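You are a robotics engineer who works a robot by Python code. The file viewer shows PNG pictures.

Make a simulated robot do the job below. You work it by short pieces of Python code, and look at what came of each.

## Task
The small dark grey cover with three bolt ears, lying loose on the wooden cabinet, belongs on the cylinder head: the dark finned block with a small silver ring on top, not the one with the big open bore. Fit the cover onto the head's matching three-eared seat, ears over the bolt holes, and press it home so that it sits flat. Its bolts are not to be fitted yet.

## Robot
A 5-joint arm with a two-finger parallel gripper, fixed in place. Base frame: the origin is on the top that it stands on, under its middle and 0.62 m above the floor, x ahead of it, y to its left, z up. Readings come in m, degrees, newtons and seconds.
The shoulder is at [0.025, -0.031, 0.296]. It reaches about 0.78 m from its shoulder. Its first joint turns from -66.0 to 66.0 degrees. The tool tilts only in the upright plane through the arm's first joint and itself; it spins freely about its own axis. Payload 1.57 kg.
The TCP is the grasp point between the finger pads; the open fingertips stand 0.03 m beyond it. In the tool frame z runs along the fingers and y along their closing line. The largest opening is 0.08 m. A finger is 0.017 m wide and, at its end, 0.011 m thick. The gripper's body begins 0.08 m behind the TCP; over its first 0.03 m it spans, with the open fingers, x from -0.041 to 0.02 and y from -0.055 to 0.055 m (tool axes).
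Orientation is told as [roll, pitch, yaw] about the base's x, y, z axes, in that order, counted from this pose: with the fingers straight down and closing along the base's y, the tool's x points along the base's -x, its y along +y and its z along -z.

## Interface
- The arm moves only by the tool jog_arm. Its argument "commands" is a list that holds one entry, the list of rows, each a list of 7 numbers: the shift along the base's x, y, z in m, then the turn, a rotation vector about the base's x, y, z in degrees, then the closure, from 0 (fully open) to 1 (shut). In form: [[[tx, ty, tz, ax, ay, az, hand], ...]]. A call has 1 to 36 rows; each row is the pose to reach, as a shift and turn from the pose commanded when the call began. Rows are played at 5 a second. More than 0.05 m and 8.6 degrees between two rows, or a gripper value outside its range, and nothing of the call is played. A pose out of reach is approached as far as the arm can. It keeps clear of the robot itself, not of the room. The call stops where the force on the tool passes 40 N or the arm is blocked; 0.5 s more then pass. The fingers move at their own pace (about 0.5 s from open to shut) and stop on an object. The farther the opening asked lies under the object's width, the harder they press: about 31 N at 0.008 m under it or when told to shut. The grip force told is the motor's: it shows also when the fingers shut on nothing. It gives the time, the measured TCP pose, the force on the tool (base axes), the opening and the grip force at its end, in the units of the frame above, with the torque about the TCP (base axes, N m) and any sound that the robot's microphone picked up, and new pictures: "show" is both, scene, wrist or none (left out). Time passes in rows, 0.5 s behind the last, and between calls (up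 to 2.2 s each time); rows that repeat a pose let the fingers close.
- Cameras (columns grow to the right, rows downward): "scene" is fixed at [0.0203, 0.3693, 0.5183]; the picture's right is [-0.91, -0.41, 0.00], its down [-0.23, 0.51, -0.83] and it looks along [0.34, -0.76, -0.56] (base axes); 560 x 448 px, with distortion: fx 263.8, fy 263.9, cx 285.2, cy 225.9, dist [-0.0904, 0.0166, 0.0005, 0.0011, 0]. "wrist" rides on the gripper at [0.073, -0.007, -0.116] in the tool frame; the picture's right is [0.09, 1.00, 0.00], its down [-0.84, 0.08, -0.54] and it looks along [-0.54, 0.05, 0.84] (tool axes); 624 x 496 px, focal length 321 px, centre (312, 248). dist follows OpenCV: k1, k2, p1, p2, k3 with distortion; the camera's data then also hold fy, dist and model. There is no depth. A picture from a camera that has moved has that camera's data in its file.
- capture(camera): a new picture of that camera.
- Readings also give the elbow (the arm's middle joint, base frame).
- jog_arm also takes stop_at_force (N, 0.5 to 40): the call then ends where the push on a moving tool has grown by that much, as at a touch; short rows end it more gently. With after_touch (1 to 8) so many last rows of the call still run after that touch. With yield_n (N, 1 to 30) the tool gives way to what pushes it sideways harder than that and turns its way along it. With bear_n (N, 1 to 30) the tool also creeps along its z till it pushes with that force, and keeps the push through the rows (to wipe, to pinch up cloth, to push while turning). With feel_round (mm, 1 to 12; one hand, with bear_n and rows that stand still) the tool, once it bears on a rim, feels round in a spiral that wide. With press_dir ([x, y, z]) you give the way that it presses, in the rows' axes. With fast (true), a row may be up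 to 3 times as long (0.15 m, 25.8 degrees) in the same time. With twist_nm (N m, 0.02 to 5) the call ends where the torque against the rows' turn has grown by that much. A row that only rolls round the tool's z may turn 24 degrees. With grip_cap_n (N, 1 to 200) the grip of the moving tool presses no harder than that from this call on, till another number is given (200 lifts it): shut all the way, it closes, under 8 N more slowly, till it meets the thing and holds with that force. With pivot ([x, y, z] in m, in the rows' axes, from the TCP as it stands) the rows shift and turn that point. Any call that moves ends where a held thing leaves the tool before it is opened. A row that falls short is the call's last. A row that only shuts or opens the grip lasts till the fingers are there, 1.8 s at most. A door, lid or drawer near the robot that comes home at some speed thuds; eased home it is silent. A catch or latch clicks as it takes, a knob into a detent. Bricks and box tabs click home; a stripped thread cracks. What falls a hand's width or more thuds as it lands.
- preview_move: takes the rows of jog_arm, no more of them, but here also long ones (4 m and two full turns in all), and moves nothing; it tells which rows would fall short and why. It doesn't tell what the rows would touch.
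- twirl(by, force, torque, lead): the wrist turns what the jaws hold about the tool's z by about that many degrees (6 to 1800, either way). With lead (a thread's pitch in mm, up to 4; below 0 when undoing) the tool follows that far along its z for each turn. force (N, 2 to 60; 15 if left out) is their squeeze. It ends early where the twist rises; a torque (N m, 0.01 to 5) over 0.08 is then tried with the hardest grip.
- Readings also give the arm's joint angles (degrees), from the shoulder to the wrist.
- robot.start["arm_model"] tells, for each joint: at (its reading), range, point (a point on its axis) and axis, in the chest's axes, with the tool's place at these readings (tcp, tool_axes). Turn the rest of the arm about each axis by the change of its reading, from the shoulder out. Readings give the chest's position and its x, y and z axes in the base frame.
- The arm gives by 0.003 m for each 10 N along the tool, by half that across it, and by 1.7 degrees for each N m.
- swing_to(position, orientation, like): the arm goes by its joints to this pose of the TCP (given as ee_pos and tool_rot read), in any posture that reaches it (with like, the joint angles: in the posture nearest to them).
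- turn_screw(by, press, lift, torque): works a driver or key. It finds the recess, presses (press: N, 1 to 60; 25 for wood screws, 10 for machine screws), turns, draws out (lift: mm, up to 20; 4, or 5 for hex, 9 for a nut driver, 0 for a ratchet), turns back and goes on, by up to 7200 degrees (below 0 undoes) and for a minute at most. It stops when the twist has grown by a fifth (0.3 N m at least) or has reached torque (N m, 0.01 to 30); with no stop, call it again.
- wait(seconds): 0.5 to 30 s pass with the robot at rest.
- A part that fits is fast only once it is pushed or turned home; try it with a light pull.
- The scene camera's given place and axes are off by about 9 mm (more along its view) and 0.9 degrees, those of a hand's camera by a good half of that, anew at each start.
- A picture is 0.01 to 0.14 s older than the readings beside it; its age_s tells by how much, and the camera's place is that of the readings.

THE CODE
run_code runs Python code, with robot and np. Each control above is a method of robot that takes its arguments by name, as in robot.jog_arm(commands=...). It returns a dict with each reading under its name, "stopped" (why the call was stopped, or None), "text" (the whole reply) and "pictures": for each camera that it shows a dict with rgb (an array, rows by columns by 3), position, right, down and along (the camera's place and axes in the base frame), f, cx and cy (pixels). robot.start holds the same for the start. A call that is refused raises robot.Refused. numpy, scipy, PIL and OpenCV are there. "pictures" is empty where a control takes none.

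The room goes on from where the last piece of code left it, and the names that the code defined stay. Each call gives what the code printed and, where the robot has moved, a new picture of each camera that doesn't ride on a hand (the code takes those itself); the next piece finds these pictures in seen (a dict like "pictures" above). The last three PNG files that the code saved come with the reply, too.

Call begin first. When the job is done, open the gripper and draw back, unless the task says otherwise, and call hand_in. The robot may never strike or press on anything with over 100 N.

Request:
begin()

```text
The code runs in /workdir/runs/start0.
time: 0.0
ee_pos: [0.2309, -0.2917, 0.2538]
tool_rot: [0.0, 0.0, 0.0]
contact_force: [-0.2, -0.6, 0.2]
ft_torque: [0.0, -0.01, 0.01]
width: 0.0799
finger_force: 0.0
joint angles: [51.5, 3.6, 0.0, 106.7, 0.0, 69.7, -51.5]
elbow: [0.0497, -0.0608, 0.5494]
chest position: [0.0009, 0.0004, 0.2954]
chest axes: [[1.0, 0.0, 0.0], [0.0, 1.0, 0.0], [0.0, 0.0, 1.0]]
at 0 s; pictures: scene
```

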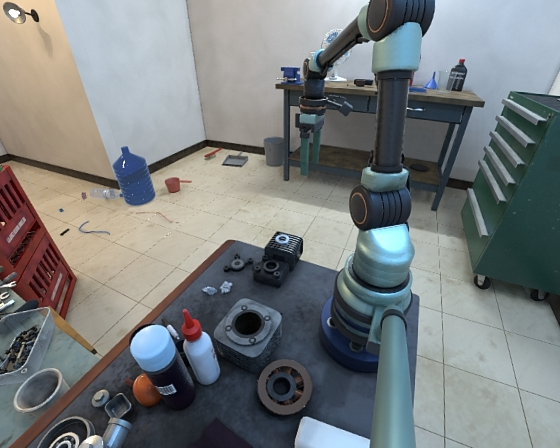

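```python
from PIL import Image
import cv2
print({k:(v if k!='pictures' else list(v.keys())) for k,v in robot.start.items()})
s=robot.start['pictures']['scene']
print({k:v for k,v in s.items() if k!='rgb'})
r=robot.capture(camera='wrist')
w=r['pictures']['wrist']
print({k:v for k,v in w.items() if k!='rgb'})
Image.fromarray(w['rgb']).save('w0.png')
Image.fromarray(s['rgb']).crop((180,200,340,360)).resize((960,960),Image.BICUBIC).save('s0.png')
```

```text
{'stopped': None, 'text': 'time: 0.0\nee_pos: [0.2309, -0.2917, 0.2538]\ntool_rot: [0.0, 0.0, 0.0]\ncontact_force: [-0.2, -0.6, 0.2]\nft_torque: [0.0, -0.01, 0.01]\nwidth: 0.0799\nfinger_force: 0.0\njoint angles: [51.5, 3.6, 0.0, 106.7, 0.0, 69.7, -51.5]\nelbow: [0.0497, -0.0608, 0.5494]\nchest position: [0.0009, 0.0004, 0.2954]\nchest axes: [[1.0, 0.0, 0.0], [0.0, 1.0, 0.0], [0.0, 0.0, 1.0]]', 'time': 0.0, 'ee_pos': [0.2309, -0.2917, 0.2538], 'tool_rot': [0.0, 0.0, 0.0], 'contact_force': [-0.2, -0.6, 0.2], 'ft_torque': [0.0, -0.01, 0.01], 'width': 0.0799, 'finger_force': 0.0, 'joint angles': [51.5, 3.6, 0.0, 106.7, 0.0, 69.7, -51.5], 'elbow': [0.0497, -0.0608, 0.5494], 'chest position': [0.0009, 0.0004, 0.2954], 'chest axes': [[1.0, 0.0, 0.0], [0.0, 1.0, 0.0], [0.0, 0.0, 1.0]], 'pictures': ['scene', 'wrist'], 'arm_model': {'at': [51.55, 3.6, 0.0, 106.66, 0.0, 69.72, -51.53], 'range': [[-64.0, 64.0], [-84.0, 118.0], [0.0, 0.0], [2.0, 147.0], [0.0, 0.0], [-107.0, 124.0], [-172.0, 172.0]], 'point': [[0.0, 0.0, -0.106], [0.0249, -0.0313, 0.0], [0.0279, -0.0351, 0.0771], [0.0497, -0.0626, 0.2556], [0.1113, -0.1402, 0.2445], [0.2313, -0.2913, 0.1732], [0.2313, -0.2913, 0.1132]], 'axis': [[0.0, 0.0, -1.0], [0.7831, 0.6219, 0.0], [0.0, 0.0, 0.0], [0.7831, 0.6219, 0.0], [0.0, 0.0, 0.0], [0.7831, 0.6219, 0.0], [0.0001, -0.0002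, -1.0]], 'slides': [False, False, False, False, False, False, False], 'tcp': [0.2313, -0.2913, -0.0418], 'tool_axes': [[-1.0, 0.0002, -0.0001], [0.0002, 1.0, -0.0002], [0.0001, -0.0002, -1.0]]}}
{'position': array([0.0203, 0.3693, 0.5183]), 'right': array([-0.9137, -0.4064,  0.    ]), 'down': array([-0.2268,  0.5101, -0.8297]), 'along': array([ 0.3372, -0.7581, -0.5582]), 'f': 263.8, 'cx': 285.2, 'cy': 225.9, 'fy': 263.9, 'dist': array([-0.0904,  0.0166,  0.0005,  0.0011,  0.    ]), 'model': 'radial', 'age_s': 0.026}
{'position': array([ 0.1587, -0.2973,  0.3708]), 'right': array([-9.340e-02,  9.957e-01, -1.000e-04]), 'down': array([0.8364, 0.0785, 0.5423]), 'along': array([ 0.54  ,  0.0505, -0.8402]), 'f': 321.3, 'cx': 312.0, 'cy': 248.0, 'age_s': 0.034}
at 0 s; pictures: w0.png, s0.png
```

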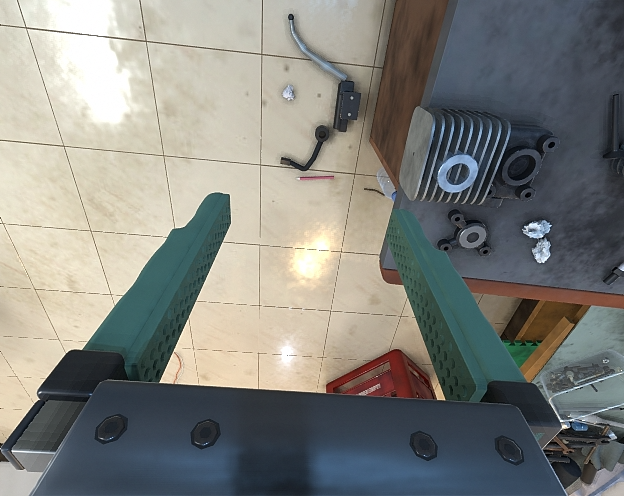

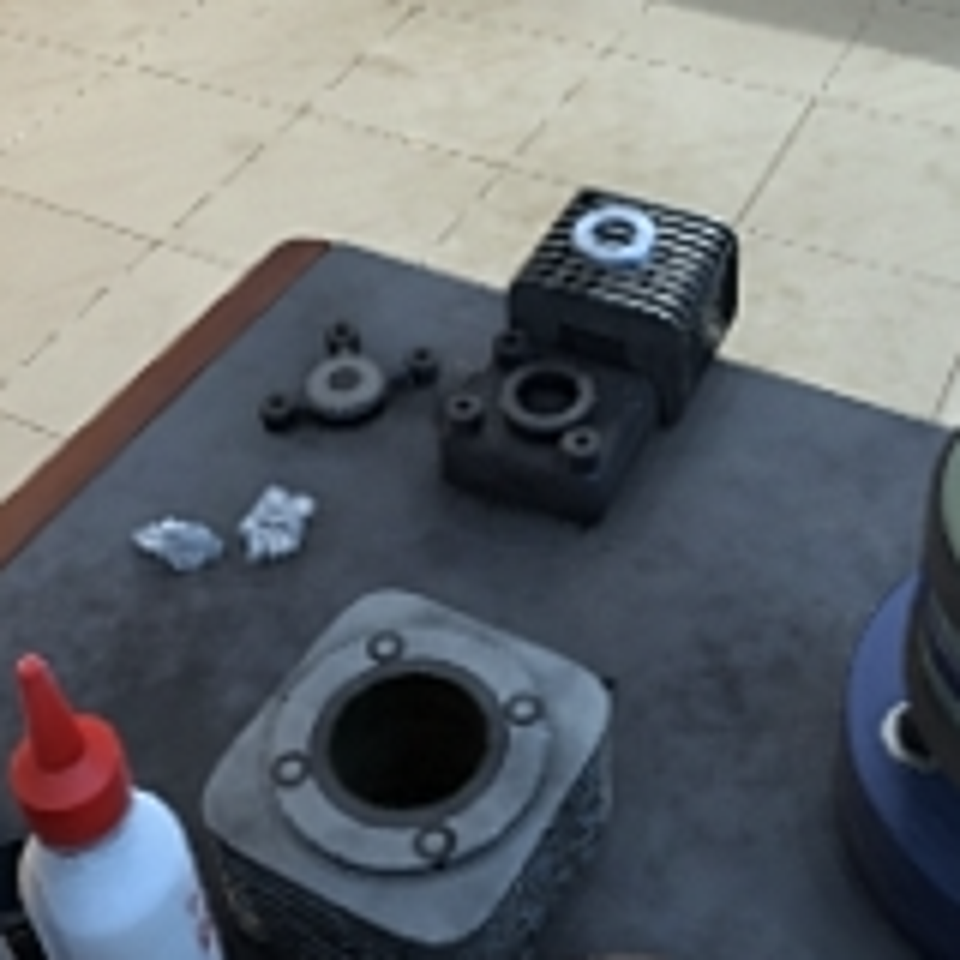

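```python
from scipy.spatial.transform import Rotation as Rot
def ray(p,u,v):
    if 'dist' in p:
        K=np.array([[p['f'],0,p['cx']],[0,p['fy'],p['cy']],[0,0,1]])
        x,y=cv2.undistortPoints(np.array([[[u,v]]],float),K,np.array(p['dist']))[0,0]
    else:
        x,y=(u-p['cx'])/p['f'],(v-p['cy'])/p['f']
    d=np.array(p['along'])+x*np.array(p['right'])+y*np.array(p['down'])
    return np.array(p['position']),d/np.linalg.norm(d)
def tri(obs):
    A=np.zeros((3,3));b=np.zeros(3);rs=[]
    for p,u,v in obs:
        o,d=ray(p,u,v);M=np.eye(3)-np.outer(d,d);A+=M;b+=M@o;rs.append((o,M))
    X=np.linalg.solve(A,b)
    return X,[round(float(np.linalg.norm(M@(X-o))),4) for o,M in rs]
def onz(p,u,v,z):
    o,d=ray(p,u,v);return o+d*(z-o[2])/d[2]
def proj(p,X):
    X=np.array(X)-p['position'];x=X@p['right']/(X@p['along']);y=X@p['down']/(X@p['along'])
    if 'dist' in p:
        k1,k2,p1,p2,k3=p['dist'];r2=x*x+y*y;c=1+k1*r2+k2*r2*r2
        x,y=x*c+2*p1*x*y+p2*(r2+2*x*x),y*c+p1*(r2+2*y*y)+2*p2*x*y
    return np.array([p['cx']+p['f']*x,p['cy']+p.get('fy',p['f'])*y])
np.set_printoptions(precision=4,suppress=True)
w0=w;s0=s
print('cover',tri([(w,472,236),(s,237.5,263.5)]))
print('seat',tri([(w,521,166),(s,271,266)]))
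print('ring',tri([(w,457,173),(s,282.5,239)]))
for uv in [(248,322),(150,345),(188,312),(285,385)]: print(uv,onz(s,*uv,0.08),onz(s,*uv,0.15))
Image.fromarray(w['rgb']).crop((390,90,590,290)).resize((1000,1000),Image.BICUBIC).save('w0.png')
```

```text
cover (array([ 0.3546, -0.0745,  0.0233]), [0.0082, 0.0082])
seat (array([ 0.2514, -0.0756,  0.0544]), [0.0067, 0.0067])
ring (array([ 0.2545, -0.1537,  0.0865]), [0.0066, 0.0066])
(248, 322) [0.2151 0.1099 0.08  ] [0.184  0.1513 0.15  ]
(150, 345) [0.3528 0.2307 0.08  ] [0.2997 0.2528 0.15  ]
(188, 312) [0.3385 0.1411 0.08  ] [0.2877 0.1776 0.15  ]
(285, 385) [0.1007 0.1898 0.08  ] [0.0879 0.2185 0.15  ]
at 0 s; pictures: w0.png
```

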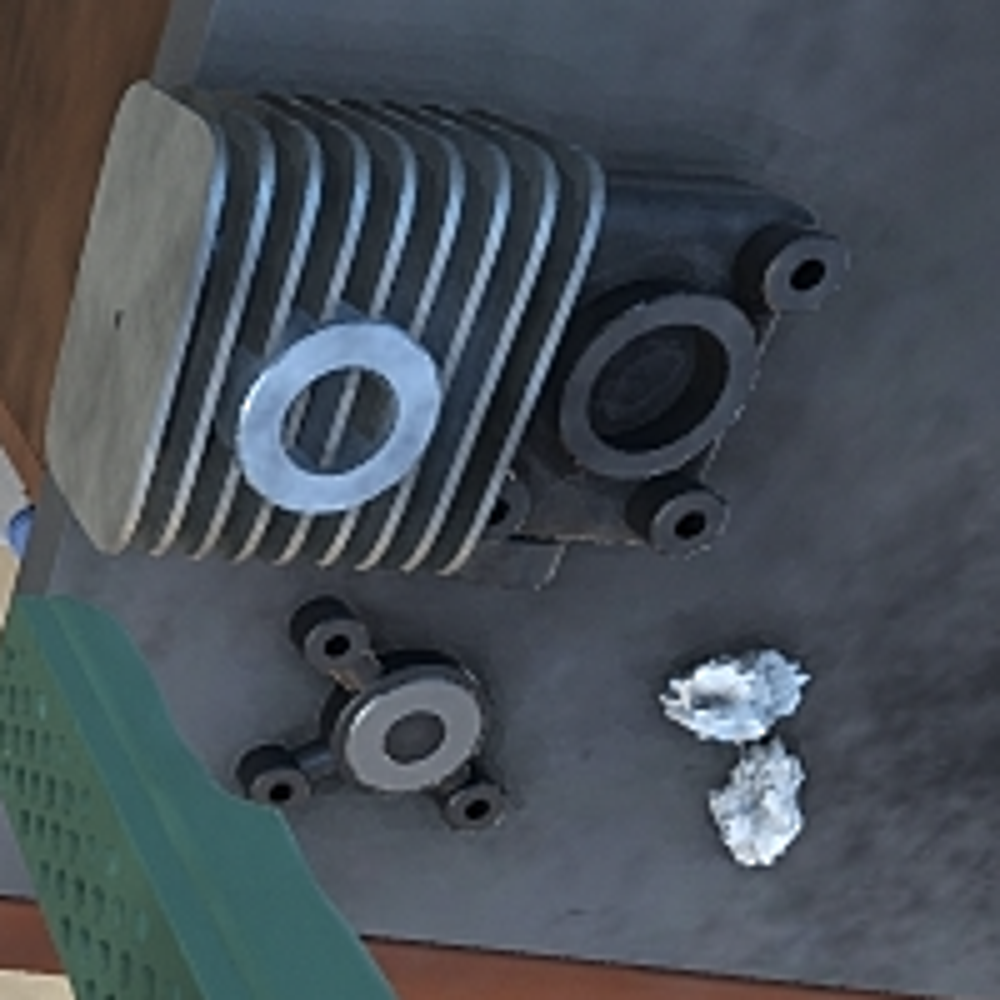

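```python
S={'last':robot.start,'hand':0.0}
def Rof(rpy): return Rot.from_euler('xyz',rpy,degrees=True)
def brief(r):
    print('t',r['time'],'pos',r['ee_pos'],'rot',r['tool_rot'],'F',r['contact_force'],'T',r['ft_torque'],'w',r['width'],'ff',r['finger_force'],'stop',r['stopped'])
def rel(d,rv=(0,0,0),hand=None,step=0.03,astep=7,hold=1,**kw):
    if hand is None: hand=S['hand']
    d=np.array(d,float);rv=np.array(rv,float)
    n=int(max(1,np.ceil(np.linalg.norm(d)/step),np.ceil(np.linalg.norm(rv)/astep)))
    rows=[[*(d*i/n),*(rv*i/n),hand] for i in range(1,n+1)]
    rows+= [rows[-1]]*hold
    rows=[[float(x) for x in q] for q in rows]
    r=robot.jog_arm(commands=[rows],**kw);S['last']=r;S['hand']=hand;brief(r);return r
def goto(p,rpy=(0,0,0),**kw):
    l=S['last']
    rv=(Rof(rpy)*Rof(l['tool_rot']).inv()).as_rotvec(degrees=True)
    return rel(np.array(p)-np.array(l['ee_pos']),rv,**kw)
V={}
def snap(name,cam='wrist',save=True,scale=1.6):
    r=robot.capture(camera=cam);p=r['pictures'][cam];p['ee']=S['last']['ee_pos'];p['rot']=S['last']['tool_rot'];V[name]=p
    if save:
        im=Image.fromarray(p['rgb']);im.resize((int(im.width*scale),int(im.height*scale)),Image.BICUBIC).save(name+'.png')
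    return p
goto([0.30,-0.07,0.22])
snap('a1')
goto([0.29,-0.07,0.15])
snap('a2')
```

```text
t 2.1 pos [0.2991, -0.0692, 0.2196] rot [0.0, 0.0, 0.0] F [0.0, 0.2, -0.3] T [-0.02, 0.03, -0.02] w 0.0799 ff 0.1 stop None
t 3.3 pos [0.292, -0.071, 0.1503] rot [0.0, 0.0, 0.0] F [0.0, 0.7, 0.2] T [0.01, 0.02, 0.0] w 0.0799 ff 0.0 stop None
at 3 s; pictures: scene, a1.png, a2.png
```

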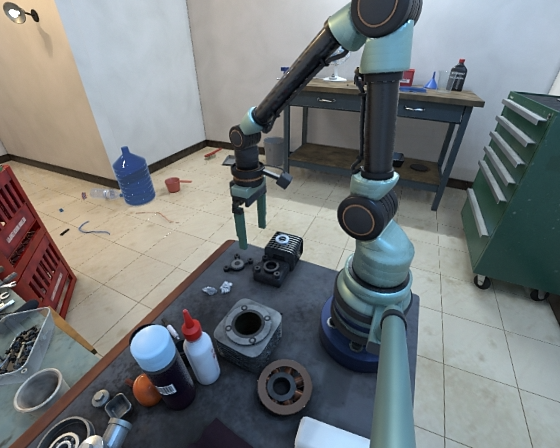

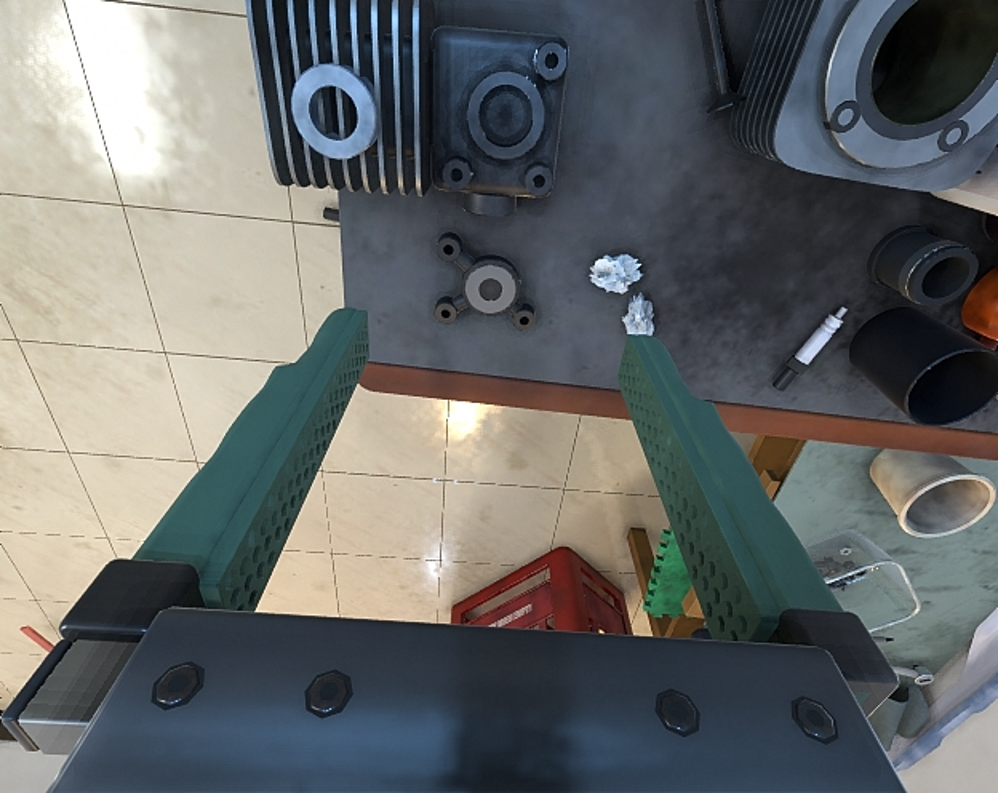

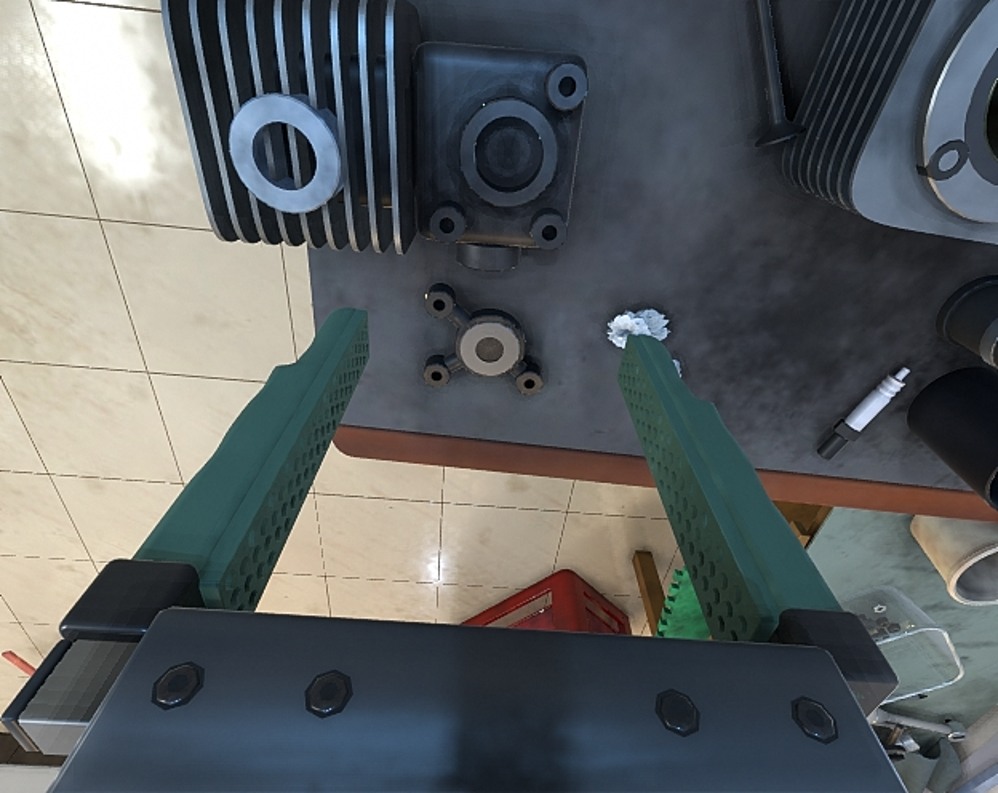

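```python
a1,a2=V['a1'],V['a2']
def T(u1,v1,u2,v2,w=None):
    o=[(a1,u1/1.6,v1/1.6),(a2,u2/1.6,v2/1.6)]
    if w: o.append((w0,390+w[0]/5,90+w[1]/5))
    return tri(o)
print('cov c',T(490,289,490,349,(414,734)))
print('cov A',T(449,249,439,304,(336,645)))
print('cov B',T(445,313,436,376,(279,791)))
print('cov C',T(524,320,529,383,(477,807)))
print('seat c',T(505,115,508,152,(657,386)))
print('seat 1',T(550,61,566,87,(808,271)))
print('seat 2',T(539,180,548,232,(688,523)))
print('seat 3',T(455,175,446,224,(497,513)))
print('ring',T(333,112,283,154,(340,415)))
for uv in [(222,240),(405,252),(165,0),(415,5)]: print(onz(a2,uv[0]/1.6,uv[1]/1.6,0.08))
for uv in [(420,42),(585,58),(565,248),(420,238)]: print(onz(a2,uv[0]/1.6,uv[1]/1.6,0.035))
```

```text
cov c (array([ 0.351 , -0.0707,  0.0141]), [0.0002, 0.0002, 0.0004])
cov A (array([ 0.3273, -0.0992,  0.0136]), [0.0008, 0.0008, 0.0009])
cov B (array([ 0.3709, -0.0999,  0.0143]), [0.0007, 0.0004, 0.0006])
cov C (array([ 0.3708, -0.0461,  0.0145]), [0.0005, 0.0005, 0.0006])
seat c (array([ 0.2473, -0.0714,  0.0462]), [0.0004, 0.0009, 0.0007])
seat 1 (array([ 0.2229, -0.0522,  0.0464]), [0.0005, 0.0003, 0.0003])
seat 2 (array([ 0.2763, -0.0509,  0.0458]), [0.0007, 0.0006, 0.0006])
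seat 3 (array([ 0.2769, -0.0946,  0.0481]), [0.0004, 0.001, 0.0007])
ring (array([ 0.2511, -0.1488,  0.0746]), [0.0008, 0.0009, 0.0003])
[ 0.2807 -0.1735  0.08  ]
[ 0.2791 -0.107   0.08  ]
[ 0.211  -0.1761  0.08  ]
[ 0.2056 -0.1035  0.08  ]
[ 0.2135 -0.1078  0.035 ]
[ 0.2129 -0.0454  0.035 ]
[ 0.2852 -0.0414  0.035 ]
[ 0.2866 -0.1073  0.035 ]
at 3 s; pictures: none, as the robot has not moved
```

```python
goto([0.37,-0.07,0.15]);goto([0.385,-0.07,0.07],hold=2);snap('b1')
goto([0.36,-0.07,0.14])
goto([0.35,-0.09,0.14],(0,0,-90));goto([0.355,-0.09,0.085],(0,0,-90),hold=2);snap('b2')
goto([0.35,-0.07,0.14],(0,0,-90));goto([0.27,-0.06,0.13],(0,0,-90),hold=2);snap('b3')
```

```text
t 4.3 pos [0.3692, -0.0693, 0.1501] rot [0.0, 0.2, 0.0] F [-0.6, -0.3, -0.3] T [-0.01, -0.01, 0.01] w 0.0799 ff 0.0 stop None
t 5.3 pos [0.3846, -0.0702, 0.0706] rot [0.1, 0.1, 0.1] F [0.5, 0.1, 0.4] T [0.03, -0.01, 0.04] w 0.0799 ff 0.1 stop None
t 6.6 pos [0.3611, -0.0712, 0.1395] rot [-0.1, -0.3, 0.1] F [0.2, -0.8, -0.2] T [0.01, 0.0, 0.02] w 0.0799 ff 0.1 stop None
t 9.5 pos [0.3489, -0.0884, 0.1395] rot [0.1, -0.1, -90.4] F [0.1, -1.0, 0.0] T [0.01, -0.01, 0.02] w 0.0799 ff 0.1 stop None
t 10.4 pos [0.3552, -0.0898, 0.085] rot [-0.2, 0.1, -89.9] F [-0.1, -0.2, 0.0] T [0.01, -0.01, -0.01] w 0.0799 ff 0.1 stop None
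t 11.2 pos [0.3495, -0.0701, 0.1403] rot [0.0, 0.0, -89.9] F [0.3, -0.3, -0.4] T [-0.02, -0.01, 0.0] w 0.0799 ff 0.1 stop None
t 12.4 pos [0.2711, -0.0592, 0.1302] rot [0.1, 0.0, -89.9] F [-0.1, -0.6, -1.1] T [0.0, 0.0, -0.04] w 0.0799 ff 0.1 stop None
at 12 s; pictures: scene, b1.png, b2.png, b3.png
```

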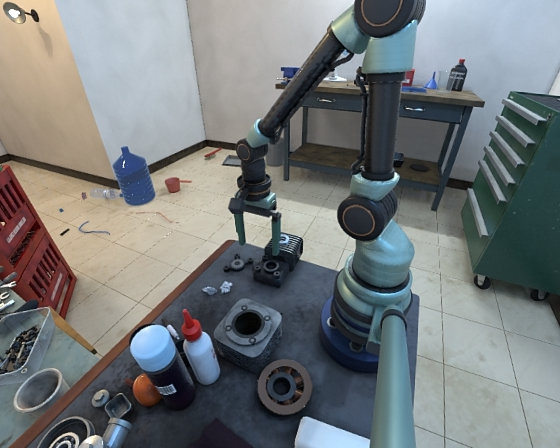

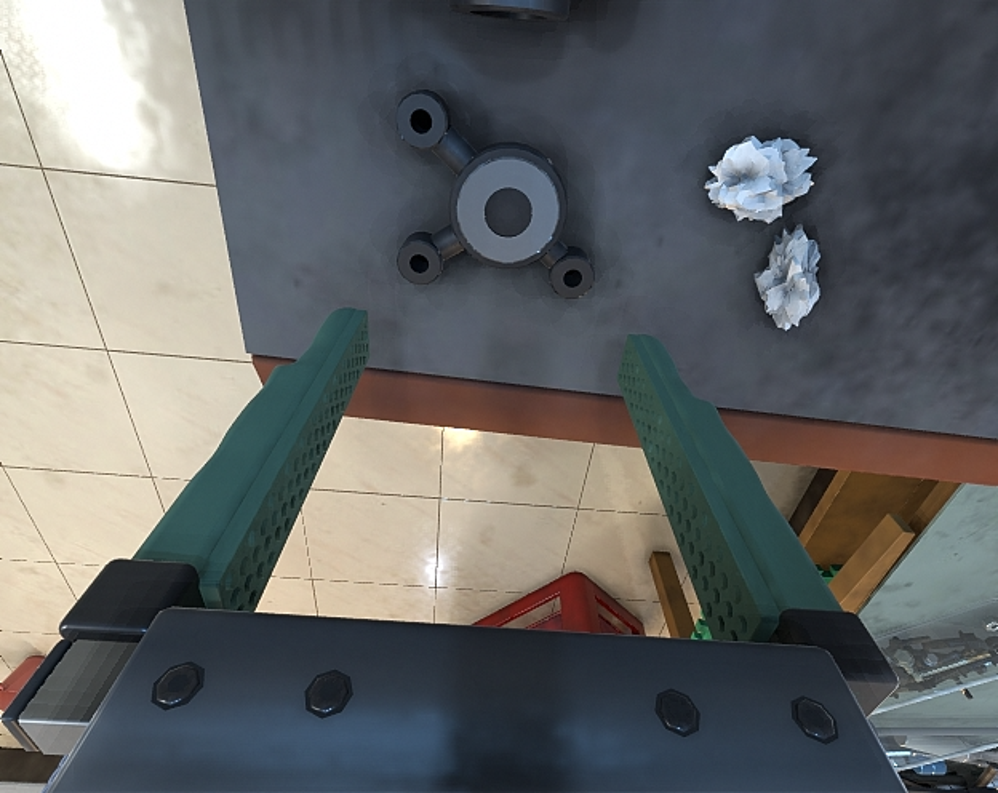

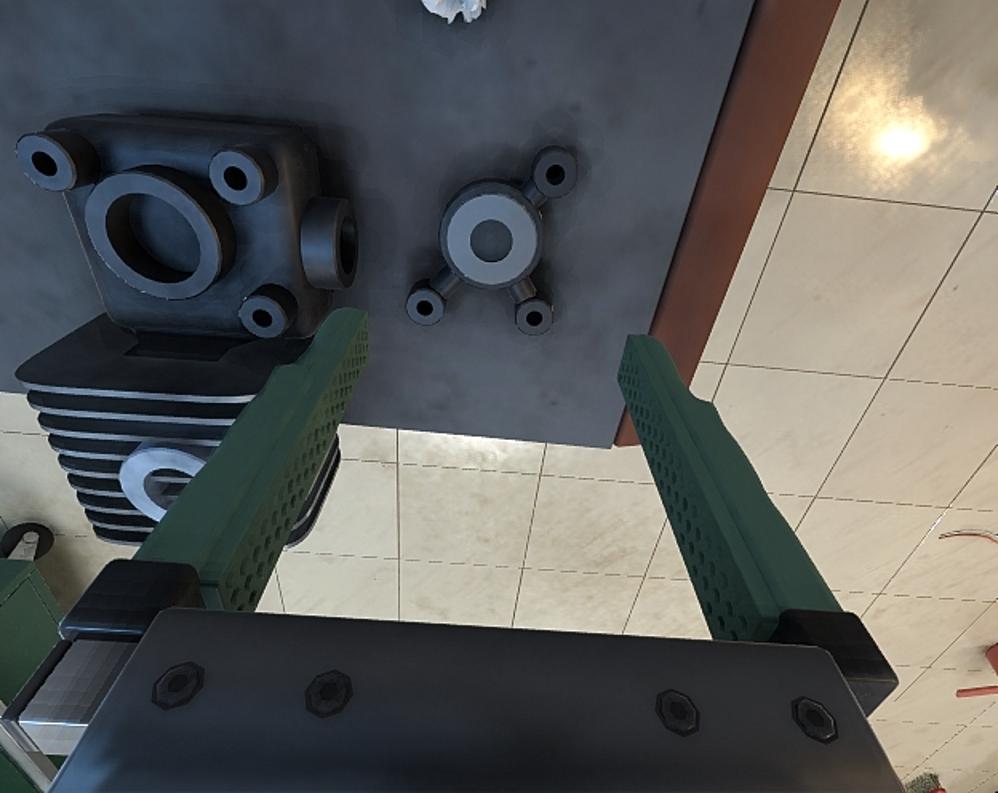

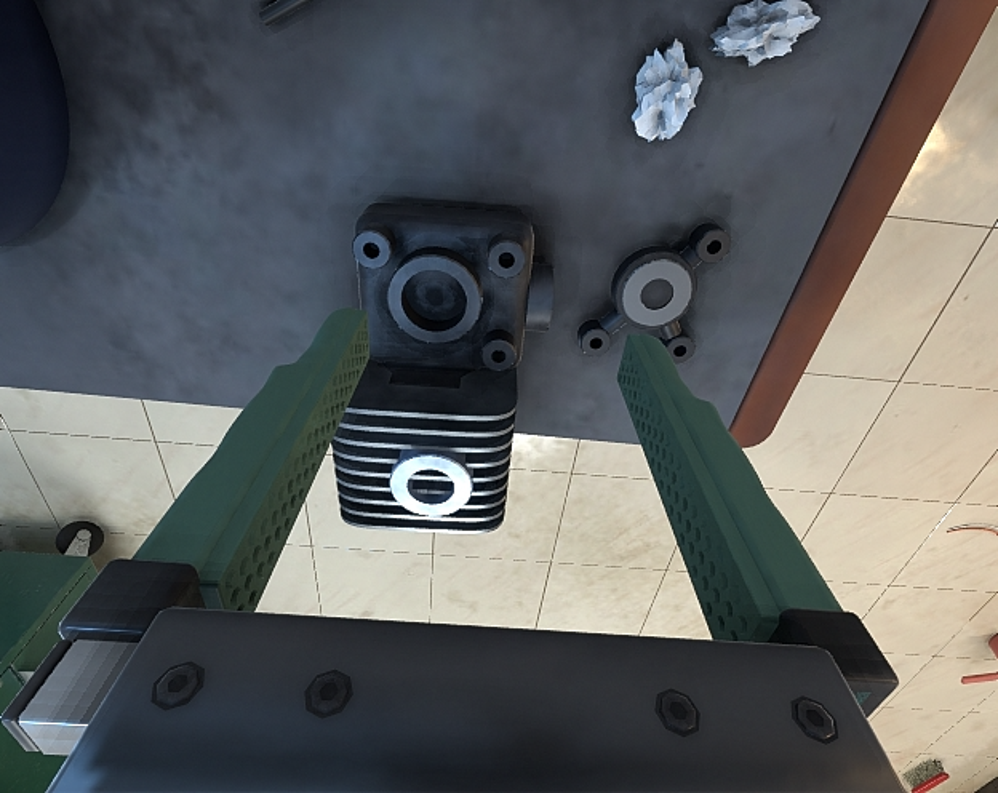

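```python
goto([0.265,-0.085,0.125],(0,0,-90),hold=2);snap('c0',save=False)
goto([0.30,-0.06,0.14],(0,0,0),hold=2)
goto([0.285,-0.045,0.12],(0,0,0),hold=2);snap('c1')
goto([0.27,-0.04,0.14],(0,0,90),hold=2)
goto([0.25,-0.02,0.11],(0,0,90),hold=2);snap('c2')
goto([0.345,-0.03,0.11],(0,0,90),hold=2)
goto([0.35,-0.035,0.075],(0,0,90),hold=2);snap('c3')
```

```text
t 13.1 pos [0.2654, -0.0856, 0.1255] rot [0.0, 0.0, -89.9] F [-0.9, -0.5, 0.1] T [-0.01, -0.02, 0.03] w 0.0799 ff 0.0 stop None
t 16.3 pos [0.2994, -0.0613, 0.1403] rot [0.0, 0.0, -0.3] F [-0.1, -0.1, -0.2] T [0.02, 0.0, -0.04] w 0.0799 ff 0.2 stop None
t 17.1 pos [0.2831, -0.0438, 0.1195] rot [0.0, 0.0, -0.3] F [0.5, -0.2, 0.0] T [0.0, 0.03, 0.01] w 0.0799 ff 0.0 stop None
t 20.2 pos [0.2715, -0.0405, 0.1416] rot [0.0, -0.1, 90.4] F [-0.2, 0.0, 0.0] T [0.01, 0.03, -0.03] w 0.0799 ff 0.1 stop None
t 21.1 pos [0.2505, -0.0205, 0.1072] rot [-0.1, 0.0, 90.3] F [0.1, -0.6, -0.1] T [-0.02, 0.0, 0.02] w 0.0799 ff 0.1 stop None
t 22.4 pos [0.3451, -0.0298, 0.1111] rot [0.1, 0.0, 89.6] F [0.0, -0.1, -0.2] T [0.02, 0.03, 0.02] w 0.0799 ff 0.1 stop None
t 23.4 pos [0.3498, -0.0358, 0.075] rot [0.1, 0.1, 90.3] F [0.2, 0.6, 0.0] T [0.0, 0.01, -0.02] w 0.0799 ff 0.0 stop None
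at 23 s; pictures: scene, c1.png, c2.png, c3.png
```

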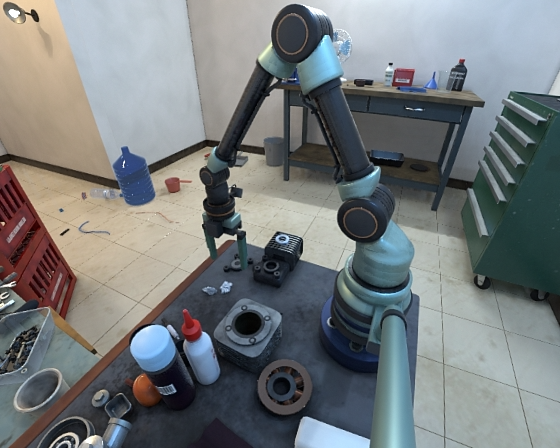

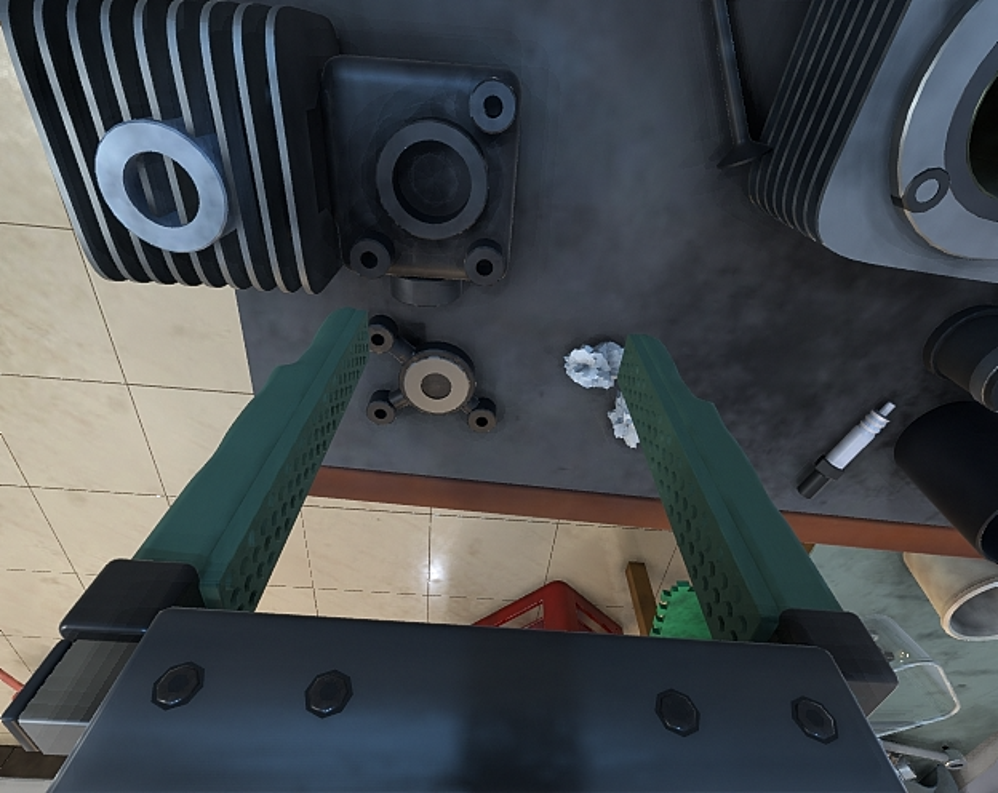

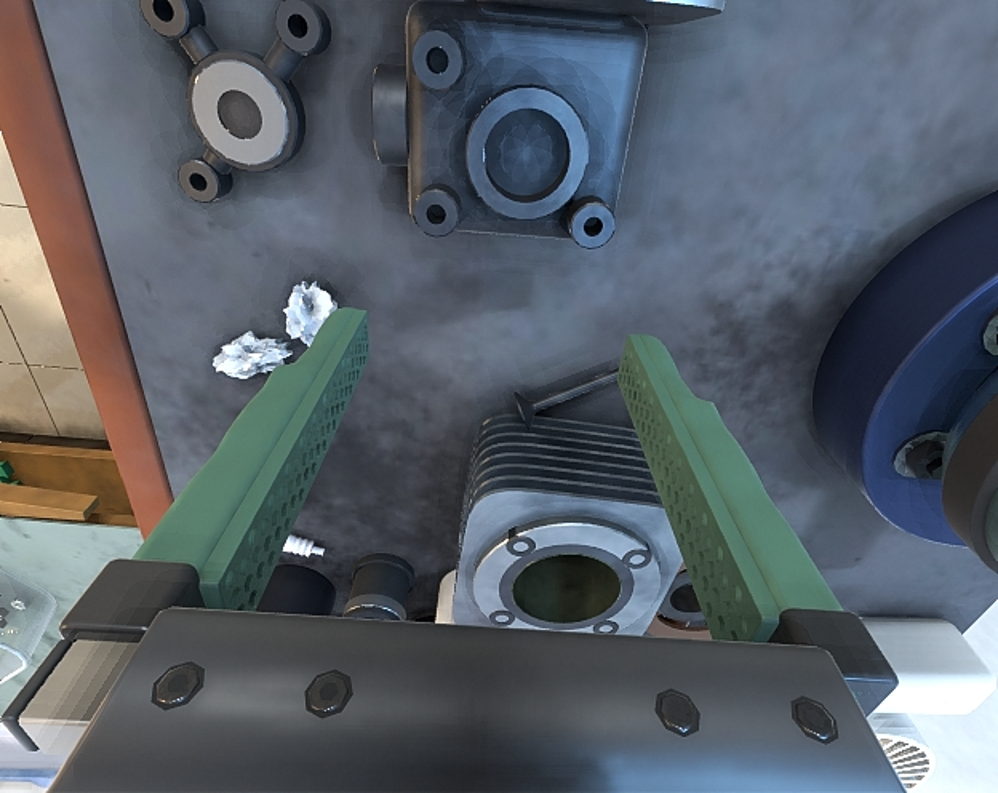

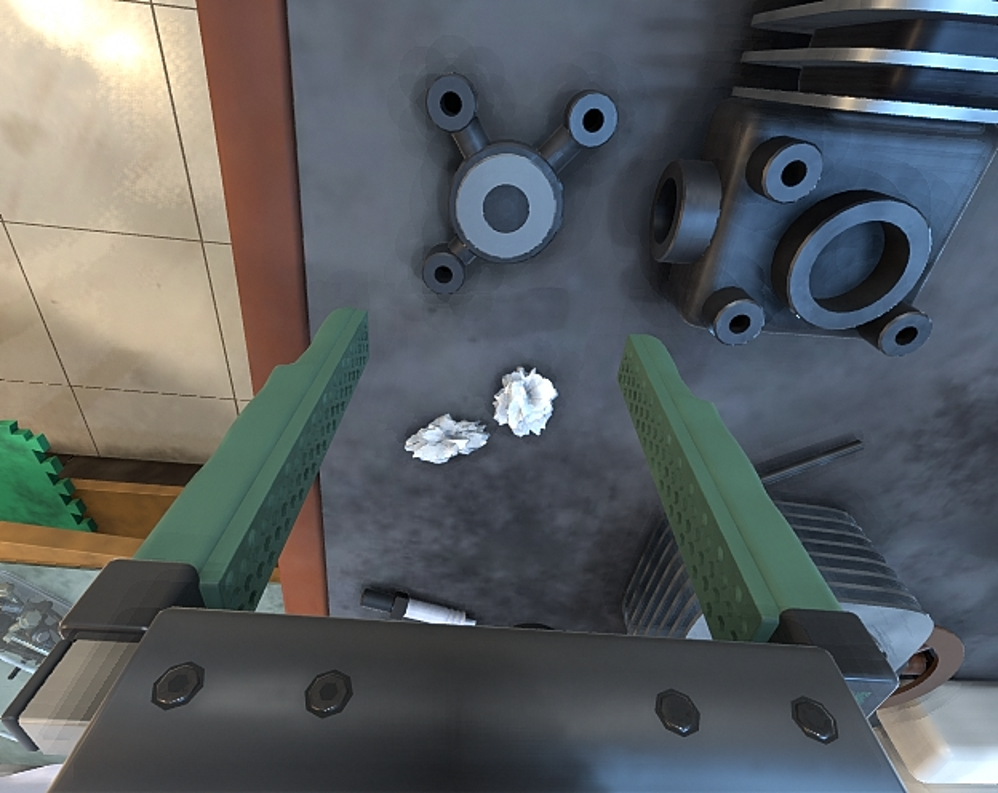

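```python
from scipy import ndimage as ndi
from scipy.optimize import least_squares
V['w0']=w0; w0['ee']=robot.start['ee_pos']; w0['rot']=robot.start['tool_rot']
obs0={
'a1':dict(A=(449,249),B=(445,313),C=(524,320),s1=(550,61),s2=(539,180),s3=(455,175)),
'a2':dict(A=(439,304),B=(436,376),C=(529,383),s1=(566,87),s2=(548,232),s3=(446,224)),
'b1':dict(A=(421,121),B=(419,263),C=(572,278)),
'b2':dict(A=(424,308),B=(535,318),C=(555,174),s1=(44,163),s2=(235,178),s3=(262,317)),
'b3':dict(A=(593,343),B=(680,350),C=(714,246),s1=(371,250),s2=(506,260),s3=(498,356)),
'c1':dict(A=(378,340),B=(380,413),C=(481,421),s1=(492,107),s2=(484,267),s3=(368,260)),
'c2':dict(A=(297,26),C=(198,181),s1=(592,227),s2=(436,213),s3=(437,60)),
'c3':dict(A=(593,120),B=(451,103),C=(443,274),s1=(905,335),s2=(738,323),s3=(793,173)),
}
def hole(p,u,v,R=5):
    g=p['rgb'].astype(float).mean(2);k=8
    n=2*R+3
    pa=cv2.getRectSubPix(g.astype(np.float32),(n,n),(float(u),float(v)))
    pa=cv2.resize(pa,None,fx=k,fy=k,interpolation=cv2.INTER_CUBIC)
    c=(n*k-1)/2
    yy,xx=np.mgrid[:n*k,:n*k];rr=np.hypot(xx-c,yy-c)/k
    lo=np.median(pa[rr<1.3]);hi=np.median(pa[(rr>R-0.5)&(rr<R+1)])
    m=pa<(lo+hi)/2;lab,_=ndi.label(m);m=lab==lab[int(c),int(c)];m=ndi.binary_fill_holes(m)
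    return u+(xx[m].mean()-c)/k,v+(yy[m].mean()-c)/k,np.sqrt(m.sum()/np.pi)/k
P0=dict(A=(0.3273,-0.0992,0.0136),B=(0.3709,-0.0999,0.0143),C=(0.3708,-0.0461,0.0145),s1=(0.2229,-0.0522,0.0464),s2=(0.2763,-0.0509,0.0458),s3=(0.2769,-0.0946,0.0481))
obs=[]
for vn,d in obs0.items():
    for k,(u,v) in d.items():
        u,v=(u+.5)/1.6-.5,(v+.5)/1.6-.5
        dep=(np.array(P0[k])-V[vn]['position'])@V[vn]['along']
        R=int(round(321*0.0052/dep))
        uu,vv,rad=hole(V[vn],u,v,R)
        print(vn,k,round(uu-u,2),round(vv-v,2),round(rad*dep/321*1000,2))
        obs.append((vn,k,uu,vv))
```

```text
a1 A -0.51 0.37 3.11
a1 B 0.19 0.44 2.87
a1 C 0.06 0.35 2.95
a1 s1 0.79 -0.41 3.5
a1 s2 -0.09 0.55 3.24
a1 s3 0.86 -0.15 3.29
a2 A -0.08 0.52 3.06
a2 B 0.16 -0.04 2.85
a2 C 0.12 0.58 2.81
a2 s1 0.65 -0.51 3.53
a2 s2 0.81 0.44 3.31
a2 s3 0.22 0.77 3.26
b1 A -0.17 0.03 3.37
b1 B -0.12 0.32 3.16
b1 C 0.31 0.09 3.13
b2 A 0.25 -0.04 3.03
b2 B -0.54 0.14 3.02
b2 C 0.1 0.32 3.26
b2 s1 0.05 0.26 3.28
b2 s2 0.02 0.09 3.28
b2 s3 -0.03 0.68 3.0
b3 A 1.77 0.19 2.93
b3 B -0.13 0.57 2.95
b3 C 0.03 0.6 3.12
b3 s1 -0.05 0.19 3.12
b3 s2 0.2 0.04 3.13
b3 s3 0.19 0.33 2.91
c1 A -0.37 -0.22 2.96
c1 B 0.15 0.46 2.82
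c1 C 0.35 0.39 2.79
c1 s1 0.56 -0.49 3.39
c1 s2 0.15 0.19 3.16
c1 s3 0.31 -0.19 3.15
c2 A 0.25 -0.35 3.54
c2 C -0.16 0.37 3.24
c2 s1 0.56 -0.41 3.16
c2 s2 -0.14 0.68 3.29
c2 s3 -0.08 -0.05 3.51
c3 A 0.06 0.06 3.35
c3 B -0.23 0.32 3.36
c3 C 0.04 0.24 3.08
c3 s1 0.86 0.4 2.98
c3 s2 1.01 0.44 3.01
c3 s3 0.55 0.07 3.23
at 23 s; pictures: none, as the robot has not moved
```

```python
keys=list(P0)
def corr(p,c):
    Rm=np.array([p['right'],p['down'],p['along']]).T
    Rm=Rot.from_matrix(Rm).as_matrix()
    R2=Rm@Rot.from_rotvec(c[3:6]).as_matrix()
    q=dict(p);q['position']=np.array(p['position'])+Rm@c[:3];q['right'],q['down'],q['along']=R2.T
    q['f']=p['f']*(1+c[6]);q['cx']=p['cx']-0.5;q['cy']=p['cy']-0.5
    return q
def res(x,fw=1e3):
    c=x[:7];Pm=dict(zip(keys,x[7:].reshape(-1,3)));cs={n:corr(V[n],c) for n in obs0}
    r=[proj(cs[vn],Pm[k])-[u,v] for vn,k,u,v in obs]
    return np.concatenate(r+[c[:3]/0.005*0.4,c[3:6]/0.01*0.4,[c[6]*fw]])
x0=np.concatenate([np.zeros(7),np.array([P0[k] for k in keys]).ravel()])
for fw in (10,1e3):
    sol=least_squares(res,x0,loss='soft_l1',f_scale=0.5,args=(fw,))
    CAL=sol.x[:7];P=dict(zip(keys,sol.x[7:].reshape(-1,3)))
    print(CAL,np.degrees(CAL[3:6]),'rms',np.sqrt(np.mean(res(sol.x)[:-7]**2)))
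    for k in keys: print(k,P[k])
rr=res(sol.x)[:-7].reshape(-1,2)
for vn in obs0: print(vn,np.round([r for o,r in zip(obs,rr) if o[0]==vn],1).tolist())
def rigid(a,b):
    a=np.array(a)[:,:2];b=np.array(b)[:,:2];ca,cb=a.mean(0),b.mean(0);A=a-ca;B=b-cb
    th=np.arctan2((A[:,0]*B[:,1]-A[:,1]*B[:,0]).sum(),(A*B).sum());R=np.array([[np.cos(th),-np.sin(th)],[np.sin(th),np.cos(th)]])
    return np.degrees(th),R,cb-R@ca,(A@R.T-B)
print(rigid([P['A'],P['B'],P['C']],[P['s3'],P['s2'],P['s1']]))
def crop(name,X,half=45,k=10):
    p=corr(V[name],CAL);u,v=proj(p,X).round().astype(int)
    return Image.fromarray(p['rgb']).crop((u-half,v-half,u+half,v+half)).resize((2*half*k,2*half*k),Image.BICUBIC)
def gam(im,g=0.6): return Image.fromarray((255*(np.array(im)/255.)**g).astype(np.uint8))
def sheet(ims,n,fn):
    w,h=ims[0].size;o=Image.new('RGB',(w*n,h*((len(ims)+n-1)//n)))
    for i,im in enumerate(ims): o.paste(im,(w*(i%n),h*(i//n)))
    o.save(fn)
sheet([gam(crop(n,[0.351,-0.071,0.012],60,5)) for n in ['c1','b3','c2','w0']],2,'z.png')
```

```text
[ 0.0005  0.0031 -0.0069  0.0003  0.0022 -0.0143 -0.0056] [ 0.0196  0.128  -0.8217] rms 0.7087035121785846
A [ 0.3264 -0.0986  0.0213]
B [ 0.3701 -0.0983  0.0216]
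C [ 0.3697 -0.0446  0.0214]
s1 [ 0.2208 -0.0523  0.0524]
s2 [ 0.2747 -0.0504  0.0526]
s3 [ 0.2762 -0.0941  0.0528]
[ 0.0004  0.0029 -0.007   0.0019  0.0026 -0.0143 -0.    ] [ 0.11    0.1497 -0.8208] rms 0.7201239320899646
A [ 0.3265 -0.0986  0.0203]
B [ 0.3701 -0.0983  0.0204]
C [ 0.3697 -0.0446  0.0205]
s1 [ 0.2208 -0.0523  0.0516]
s2 [ 0.2747 -0.0504  0.0518]
s3 [ 0.2762 -0.0942  0.0519]
a1 [[0.2, 0.0], [0.3, -0.2], [0.1, 0.1], [0.4, -0.3], [0.2, -0.1], [0.2, -0.2]]
a2 [[0.8, 0.2], [0.8, -0.2], [0.4, -0.2], [0.2, 0.7], [0.3, 0.1], [1.0, 0.2]]
b1 [[2.1, -2.8], [1.8, -1.9], [2.4, -1.5]]
b2 [[0.3, 0.7], [0.2, 0.7], [0.3, 0.7], [-0.4, 0.4], [-0.1, 0.4], [-0.1, 0.6]]
b3 [[-0.2, -0.2], [-0.1, -0.1], [-0.2, -0.2], [-0.5, -1.1], [-0.6, -0.9], [-0.4, -0.8]]
c1 [[-0.7, 0.9], [-0.7, 0.9], [-0.7, 1.2], [-0.6, 0.5], [-0.6, 0.8], [-0.5, 0.6]]
c2 [[0.3, -0.2], [0.2, -0.2], [0.5, -0.1], [0.2, -0.1], [0.4, -0.2]]
c3 [[-0.4, -0.2], [-0.3, -0.2], [-0.4, 0.0], [-0.6, -0.2], [-0.4, 0.0], [-0.3, -0.0]]
(np.float64(91.55577692392401), array([[-0.0272, -0.9996],
       [ 0.9996, -0.0272]]), array([ 0.1864, -0.4231]), array([[-0.0001,  0.0001],
       [-0.0001, -0.0001],
       [ 0.0001, -0.    ]]))
at 23 s; pictures: z.png
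```

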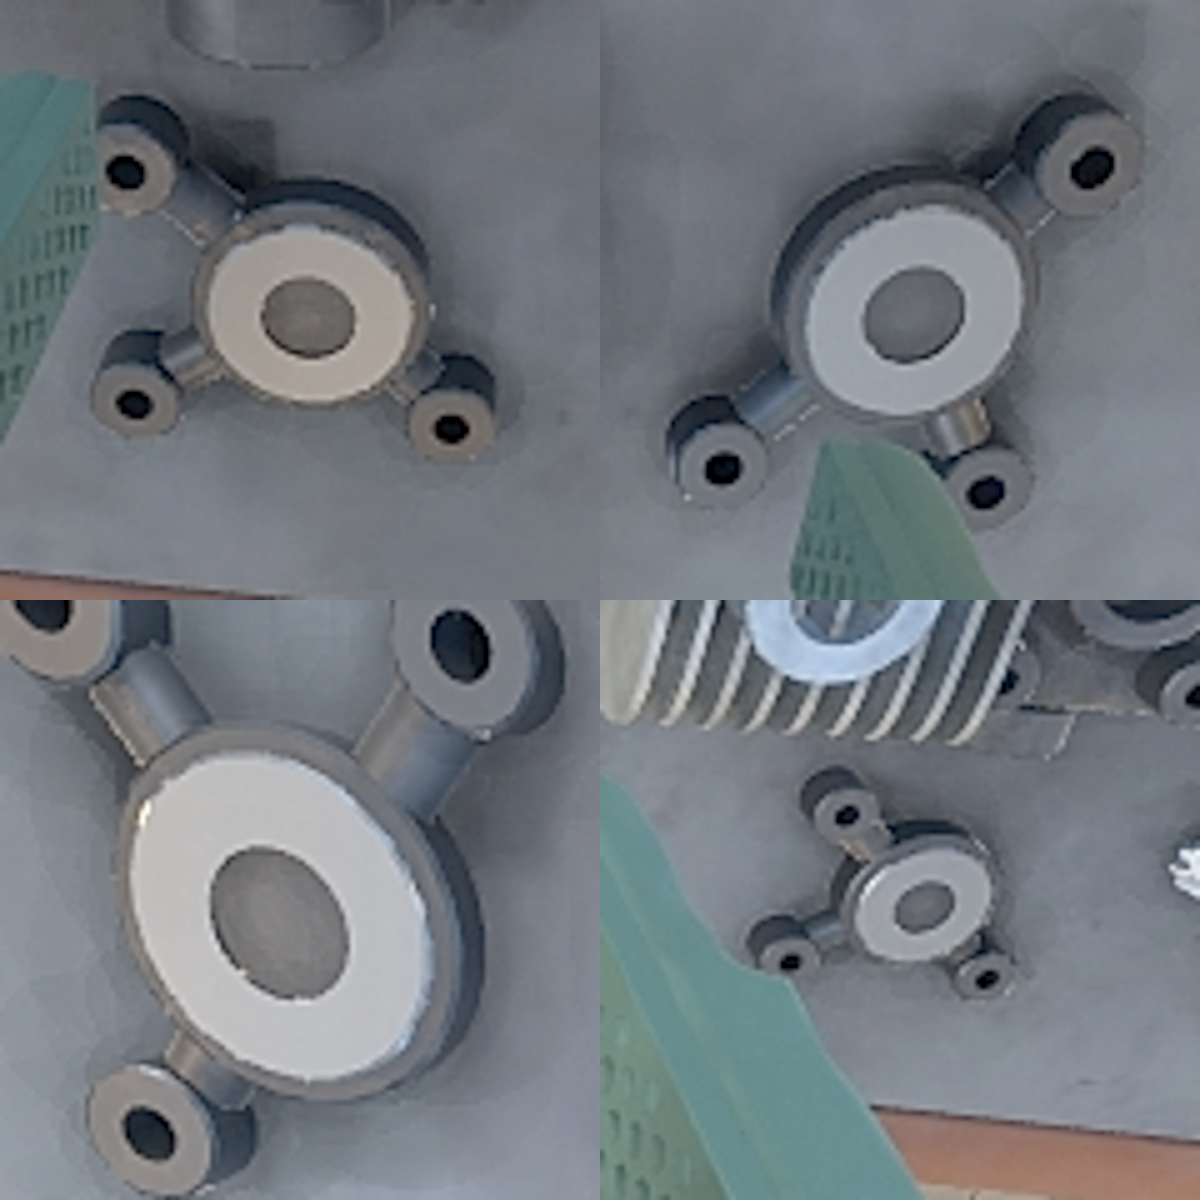

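```python
# per-view pose refinement (shift only) then edge-fit circles
def viewfix(vn):
    p=corr(V[vn],CAL)
    def f(d):
        q=dict(p);q['position']=p['position']+d
        return np.concatenate([proj(q,P[k])-[u,v] for n,k,u,v in obs if n==vn]+[d/0.001*0.1])
    d=least_squares(f,np.zeros(3)).x;q=dict(p);q['position']=p['position']+d;return q,d
CV={}
for vn in obs0:
    CV[vn],d=viewfix(vn);print(vn,d*1000)
def projm(p,X):
    X=X-p['position'];z=X@p['along'];return np.stack([p['cx']+p['f']*(X@p['right'])/z,p['cy']+p['f']*(X@p['down'])/z],1)
def circ(c,r,n=72):
    t=np.linspace(0,2*np.pi,n,endpoint=False);return np.array(c)+r*np.stack([np.cos(t),np.sin(t),0*t],1)
def samp(p,uv):
    g=p['rgb'].astype(float).mean(2);return ndi.map_coordinates(g,[uv[:,1],uv[:,0]],order=1,mode='nearest')
from scipy.optimize import minimize
def fitc(views,c,r,sign,e=0.0005):
    def f(x):
        x=x/1000
        return -sum(np.mean(np.tanh(sign*(samp(p,projm(p,circ(x[:3],x[3]+e)))-samp(p,projm(p,circ(x[:3],x[3]-e))))/40)) for p in views)
    best=None
    for dz in(-2,0,2):
      for dr in(-1,0,1):
        x0=np.array([*c,r])*1000+[0,0,dz,dr]
        s=minimize(f,x0,method='Nelder-Mead',options=dict(initial_simplex=np.vstack([x0,x0+np.eye(4)*0.8])))
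        if best is None or s.fun<best.fun:best=s
    return best.x/1000,best.fun/len(views)
cv_=[CV[n] for n in ['a1','a2','b1','b2','c1','c2','c3']]
print('ring out',fitc(cv_,[0.350,-0.070,0.022],0.016,-1))
print('ring in',fitc(cv_,[0.350,-0.070,0.022],0.0075,1))
sv_=[CV[n] for n in ['a1','a2','b2','b3','c1','c2','c3']]
print('seat in',fitc(sv_,[0.2455,-0.0715,0.052],0.014,1))
print('seat out',fitc(sv_,[0.2455,-0.0715,0.052],0.019,-1))
```

```text
a1 [-0.1933  0.2036  0.3008]
a2 [ 0.408   0.4641 -1.1772]
b1 [-1.3214  1.0578  0.6883]
b2 [ 0.1819 -0.12    0.5725]
b3 [-0.3365  0.4765  0.2313]
c1 [ 0.1734 -0.2881  1.1451]
c2 [-0.1885 -0.1107  0.1029]
c3 [ 0.1897 -0.0161 -0.0547]
ring out (array([ 0.3501, -0.0696,  0.0197,  0.0166]), np.float64(-0.8666353163608939))
ring in (array([ 0.35  , -0.0696,  0.0202,  0.0078]), np.float64(-0.9369898975143107))
seat in (array([ 0.2465, -0.0713,  0.0519,  0.0138]), np.float64(-0.8387722981525508))
seat out (array([ 0.2466, -0.0713,  0.0521,  0.0193]), np.float64(-0.7379467419850994))
at 23 s; pictures: none, as the robot has not moved
```

```python
HC=np.array([0.3500,-0.0696,0.020]);SC=np.array([0.2465,-0.0713,0.052])
def over(p,X,circs,half=35,k=9,g=0.55):
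    u,v=proj(p,X).round().astype(int)
    im=np.array(gam(Image.fromarray(p['rgb']).crop((u-half,v-half,u+half,v+half)).resize((2*half*k,2*half*k),Image.BICUBIC),g))
    for c,r,col in circs:
        for q in projm(p,circ(c,r,48)):
            q=(q-[u-half,v-half]+0.5)*k-0.5
            cv2.circle(im,(int(round(q[0])),int(round(q[1]))),1,col,-1)
    return Image.fromarray(im)
CV['w0']=corr(V['w0'],CAL)
cs=[([.35,-.0696,z],0.0193,col) for z,col in [(0.018,(255,0,0)),(0.012,(0,255,0)),(0.006,(255,255,0))]]
cs+=[([*P[k][:2],z],0.008,col) for k in 'ABC' for z,col in [(0.0204,(255,0,0)),(0.012,(0,255,0)),(0.006,(255,255,0))]]
sheet([over(CV[n],HC,cs,45,7) for n in ['c1','b3','a2','w0']],2,'z.png')
# table edge corner points
print(tri([(CV['b2'],613/1.6,448/1.6),(CV['b1'],247/1.6,353/1.6)]))
```

```text
(array([ 0.4214, -0.1705,  0.0053]), [0.0002, 0.0002])
at 23 s; pictures: z.png
```

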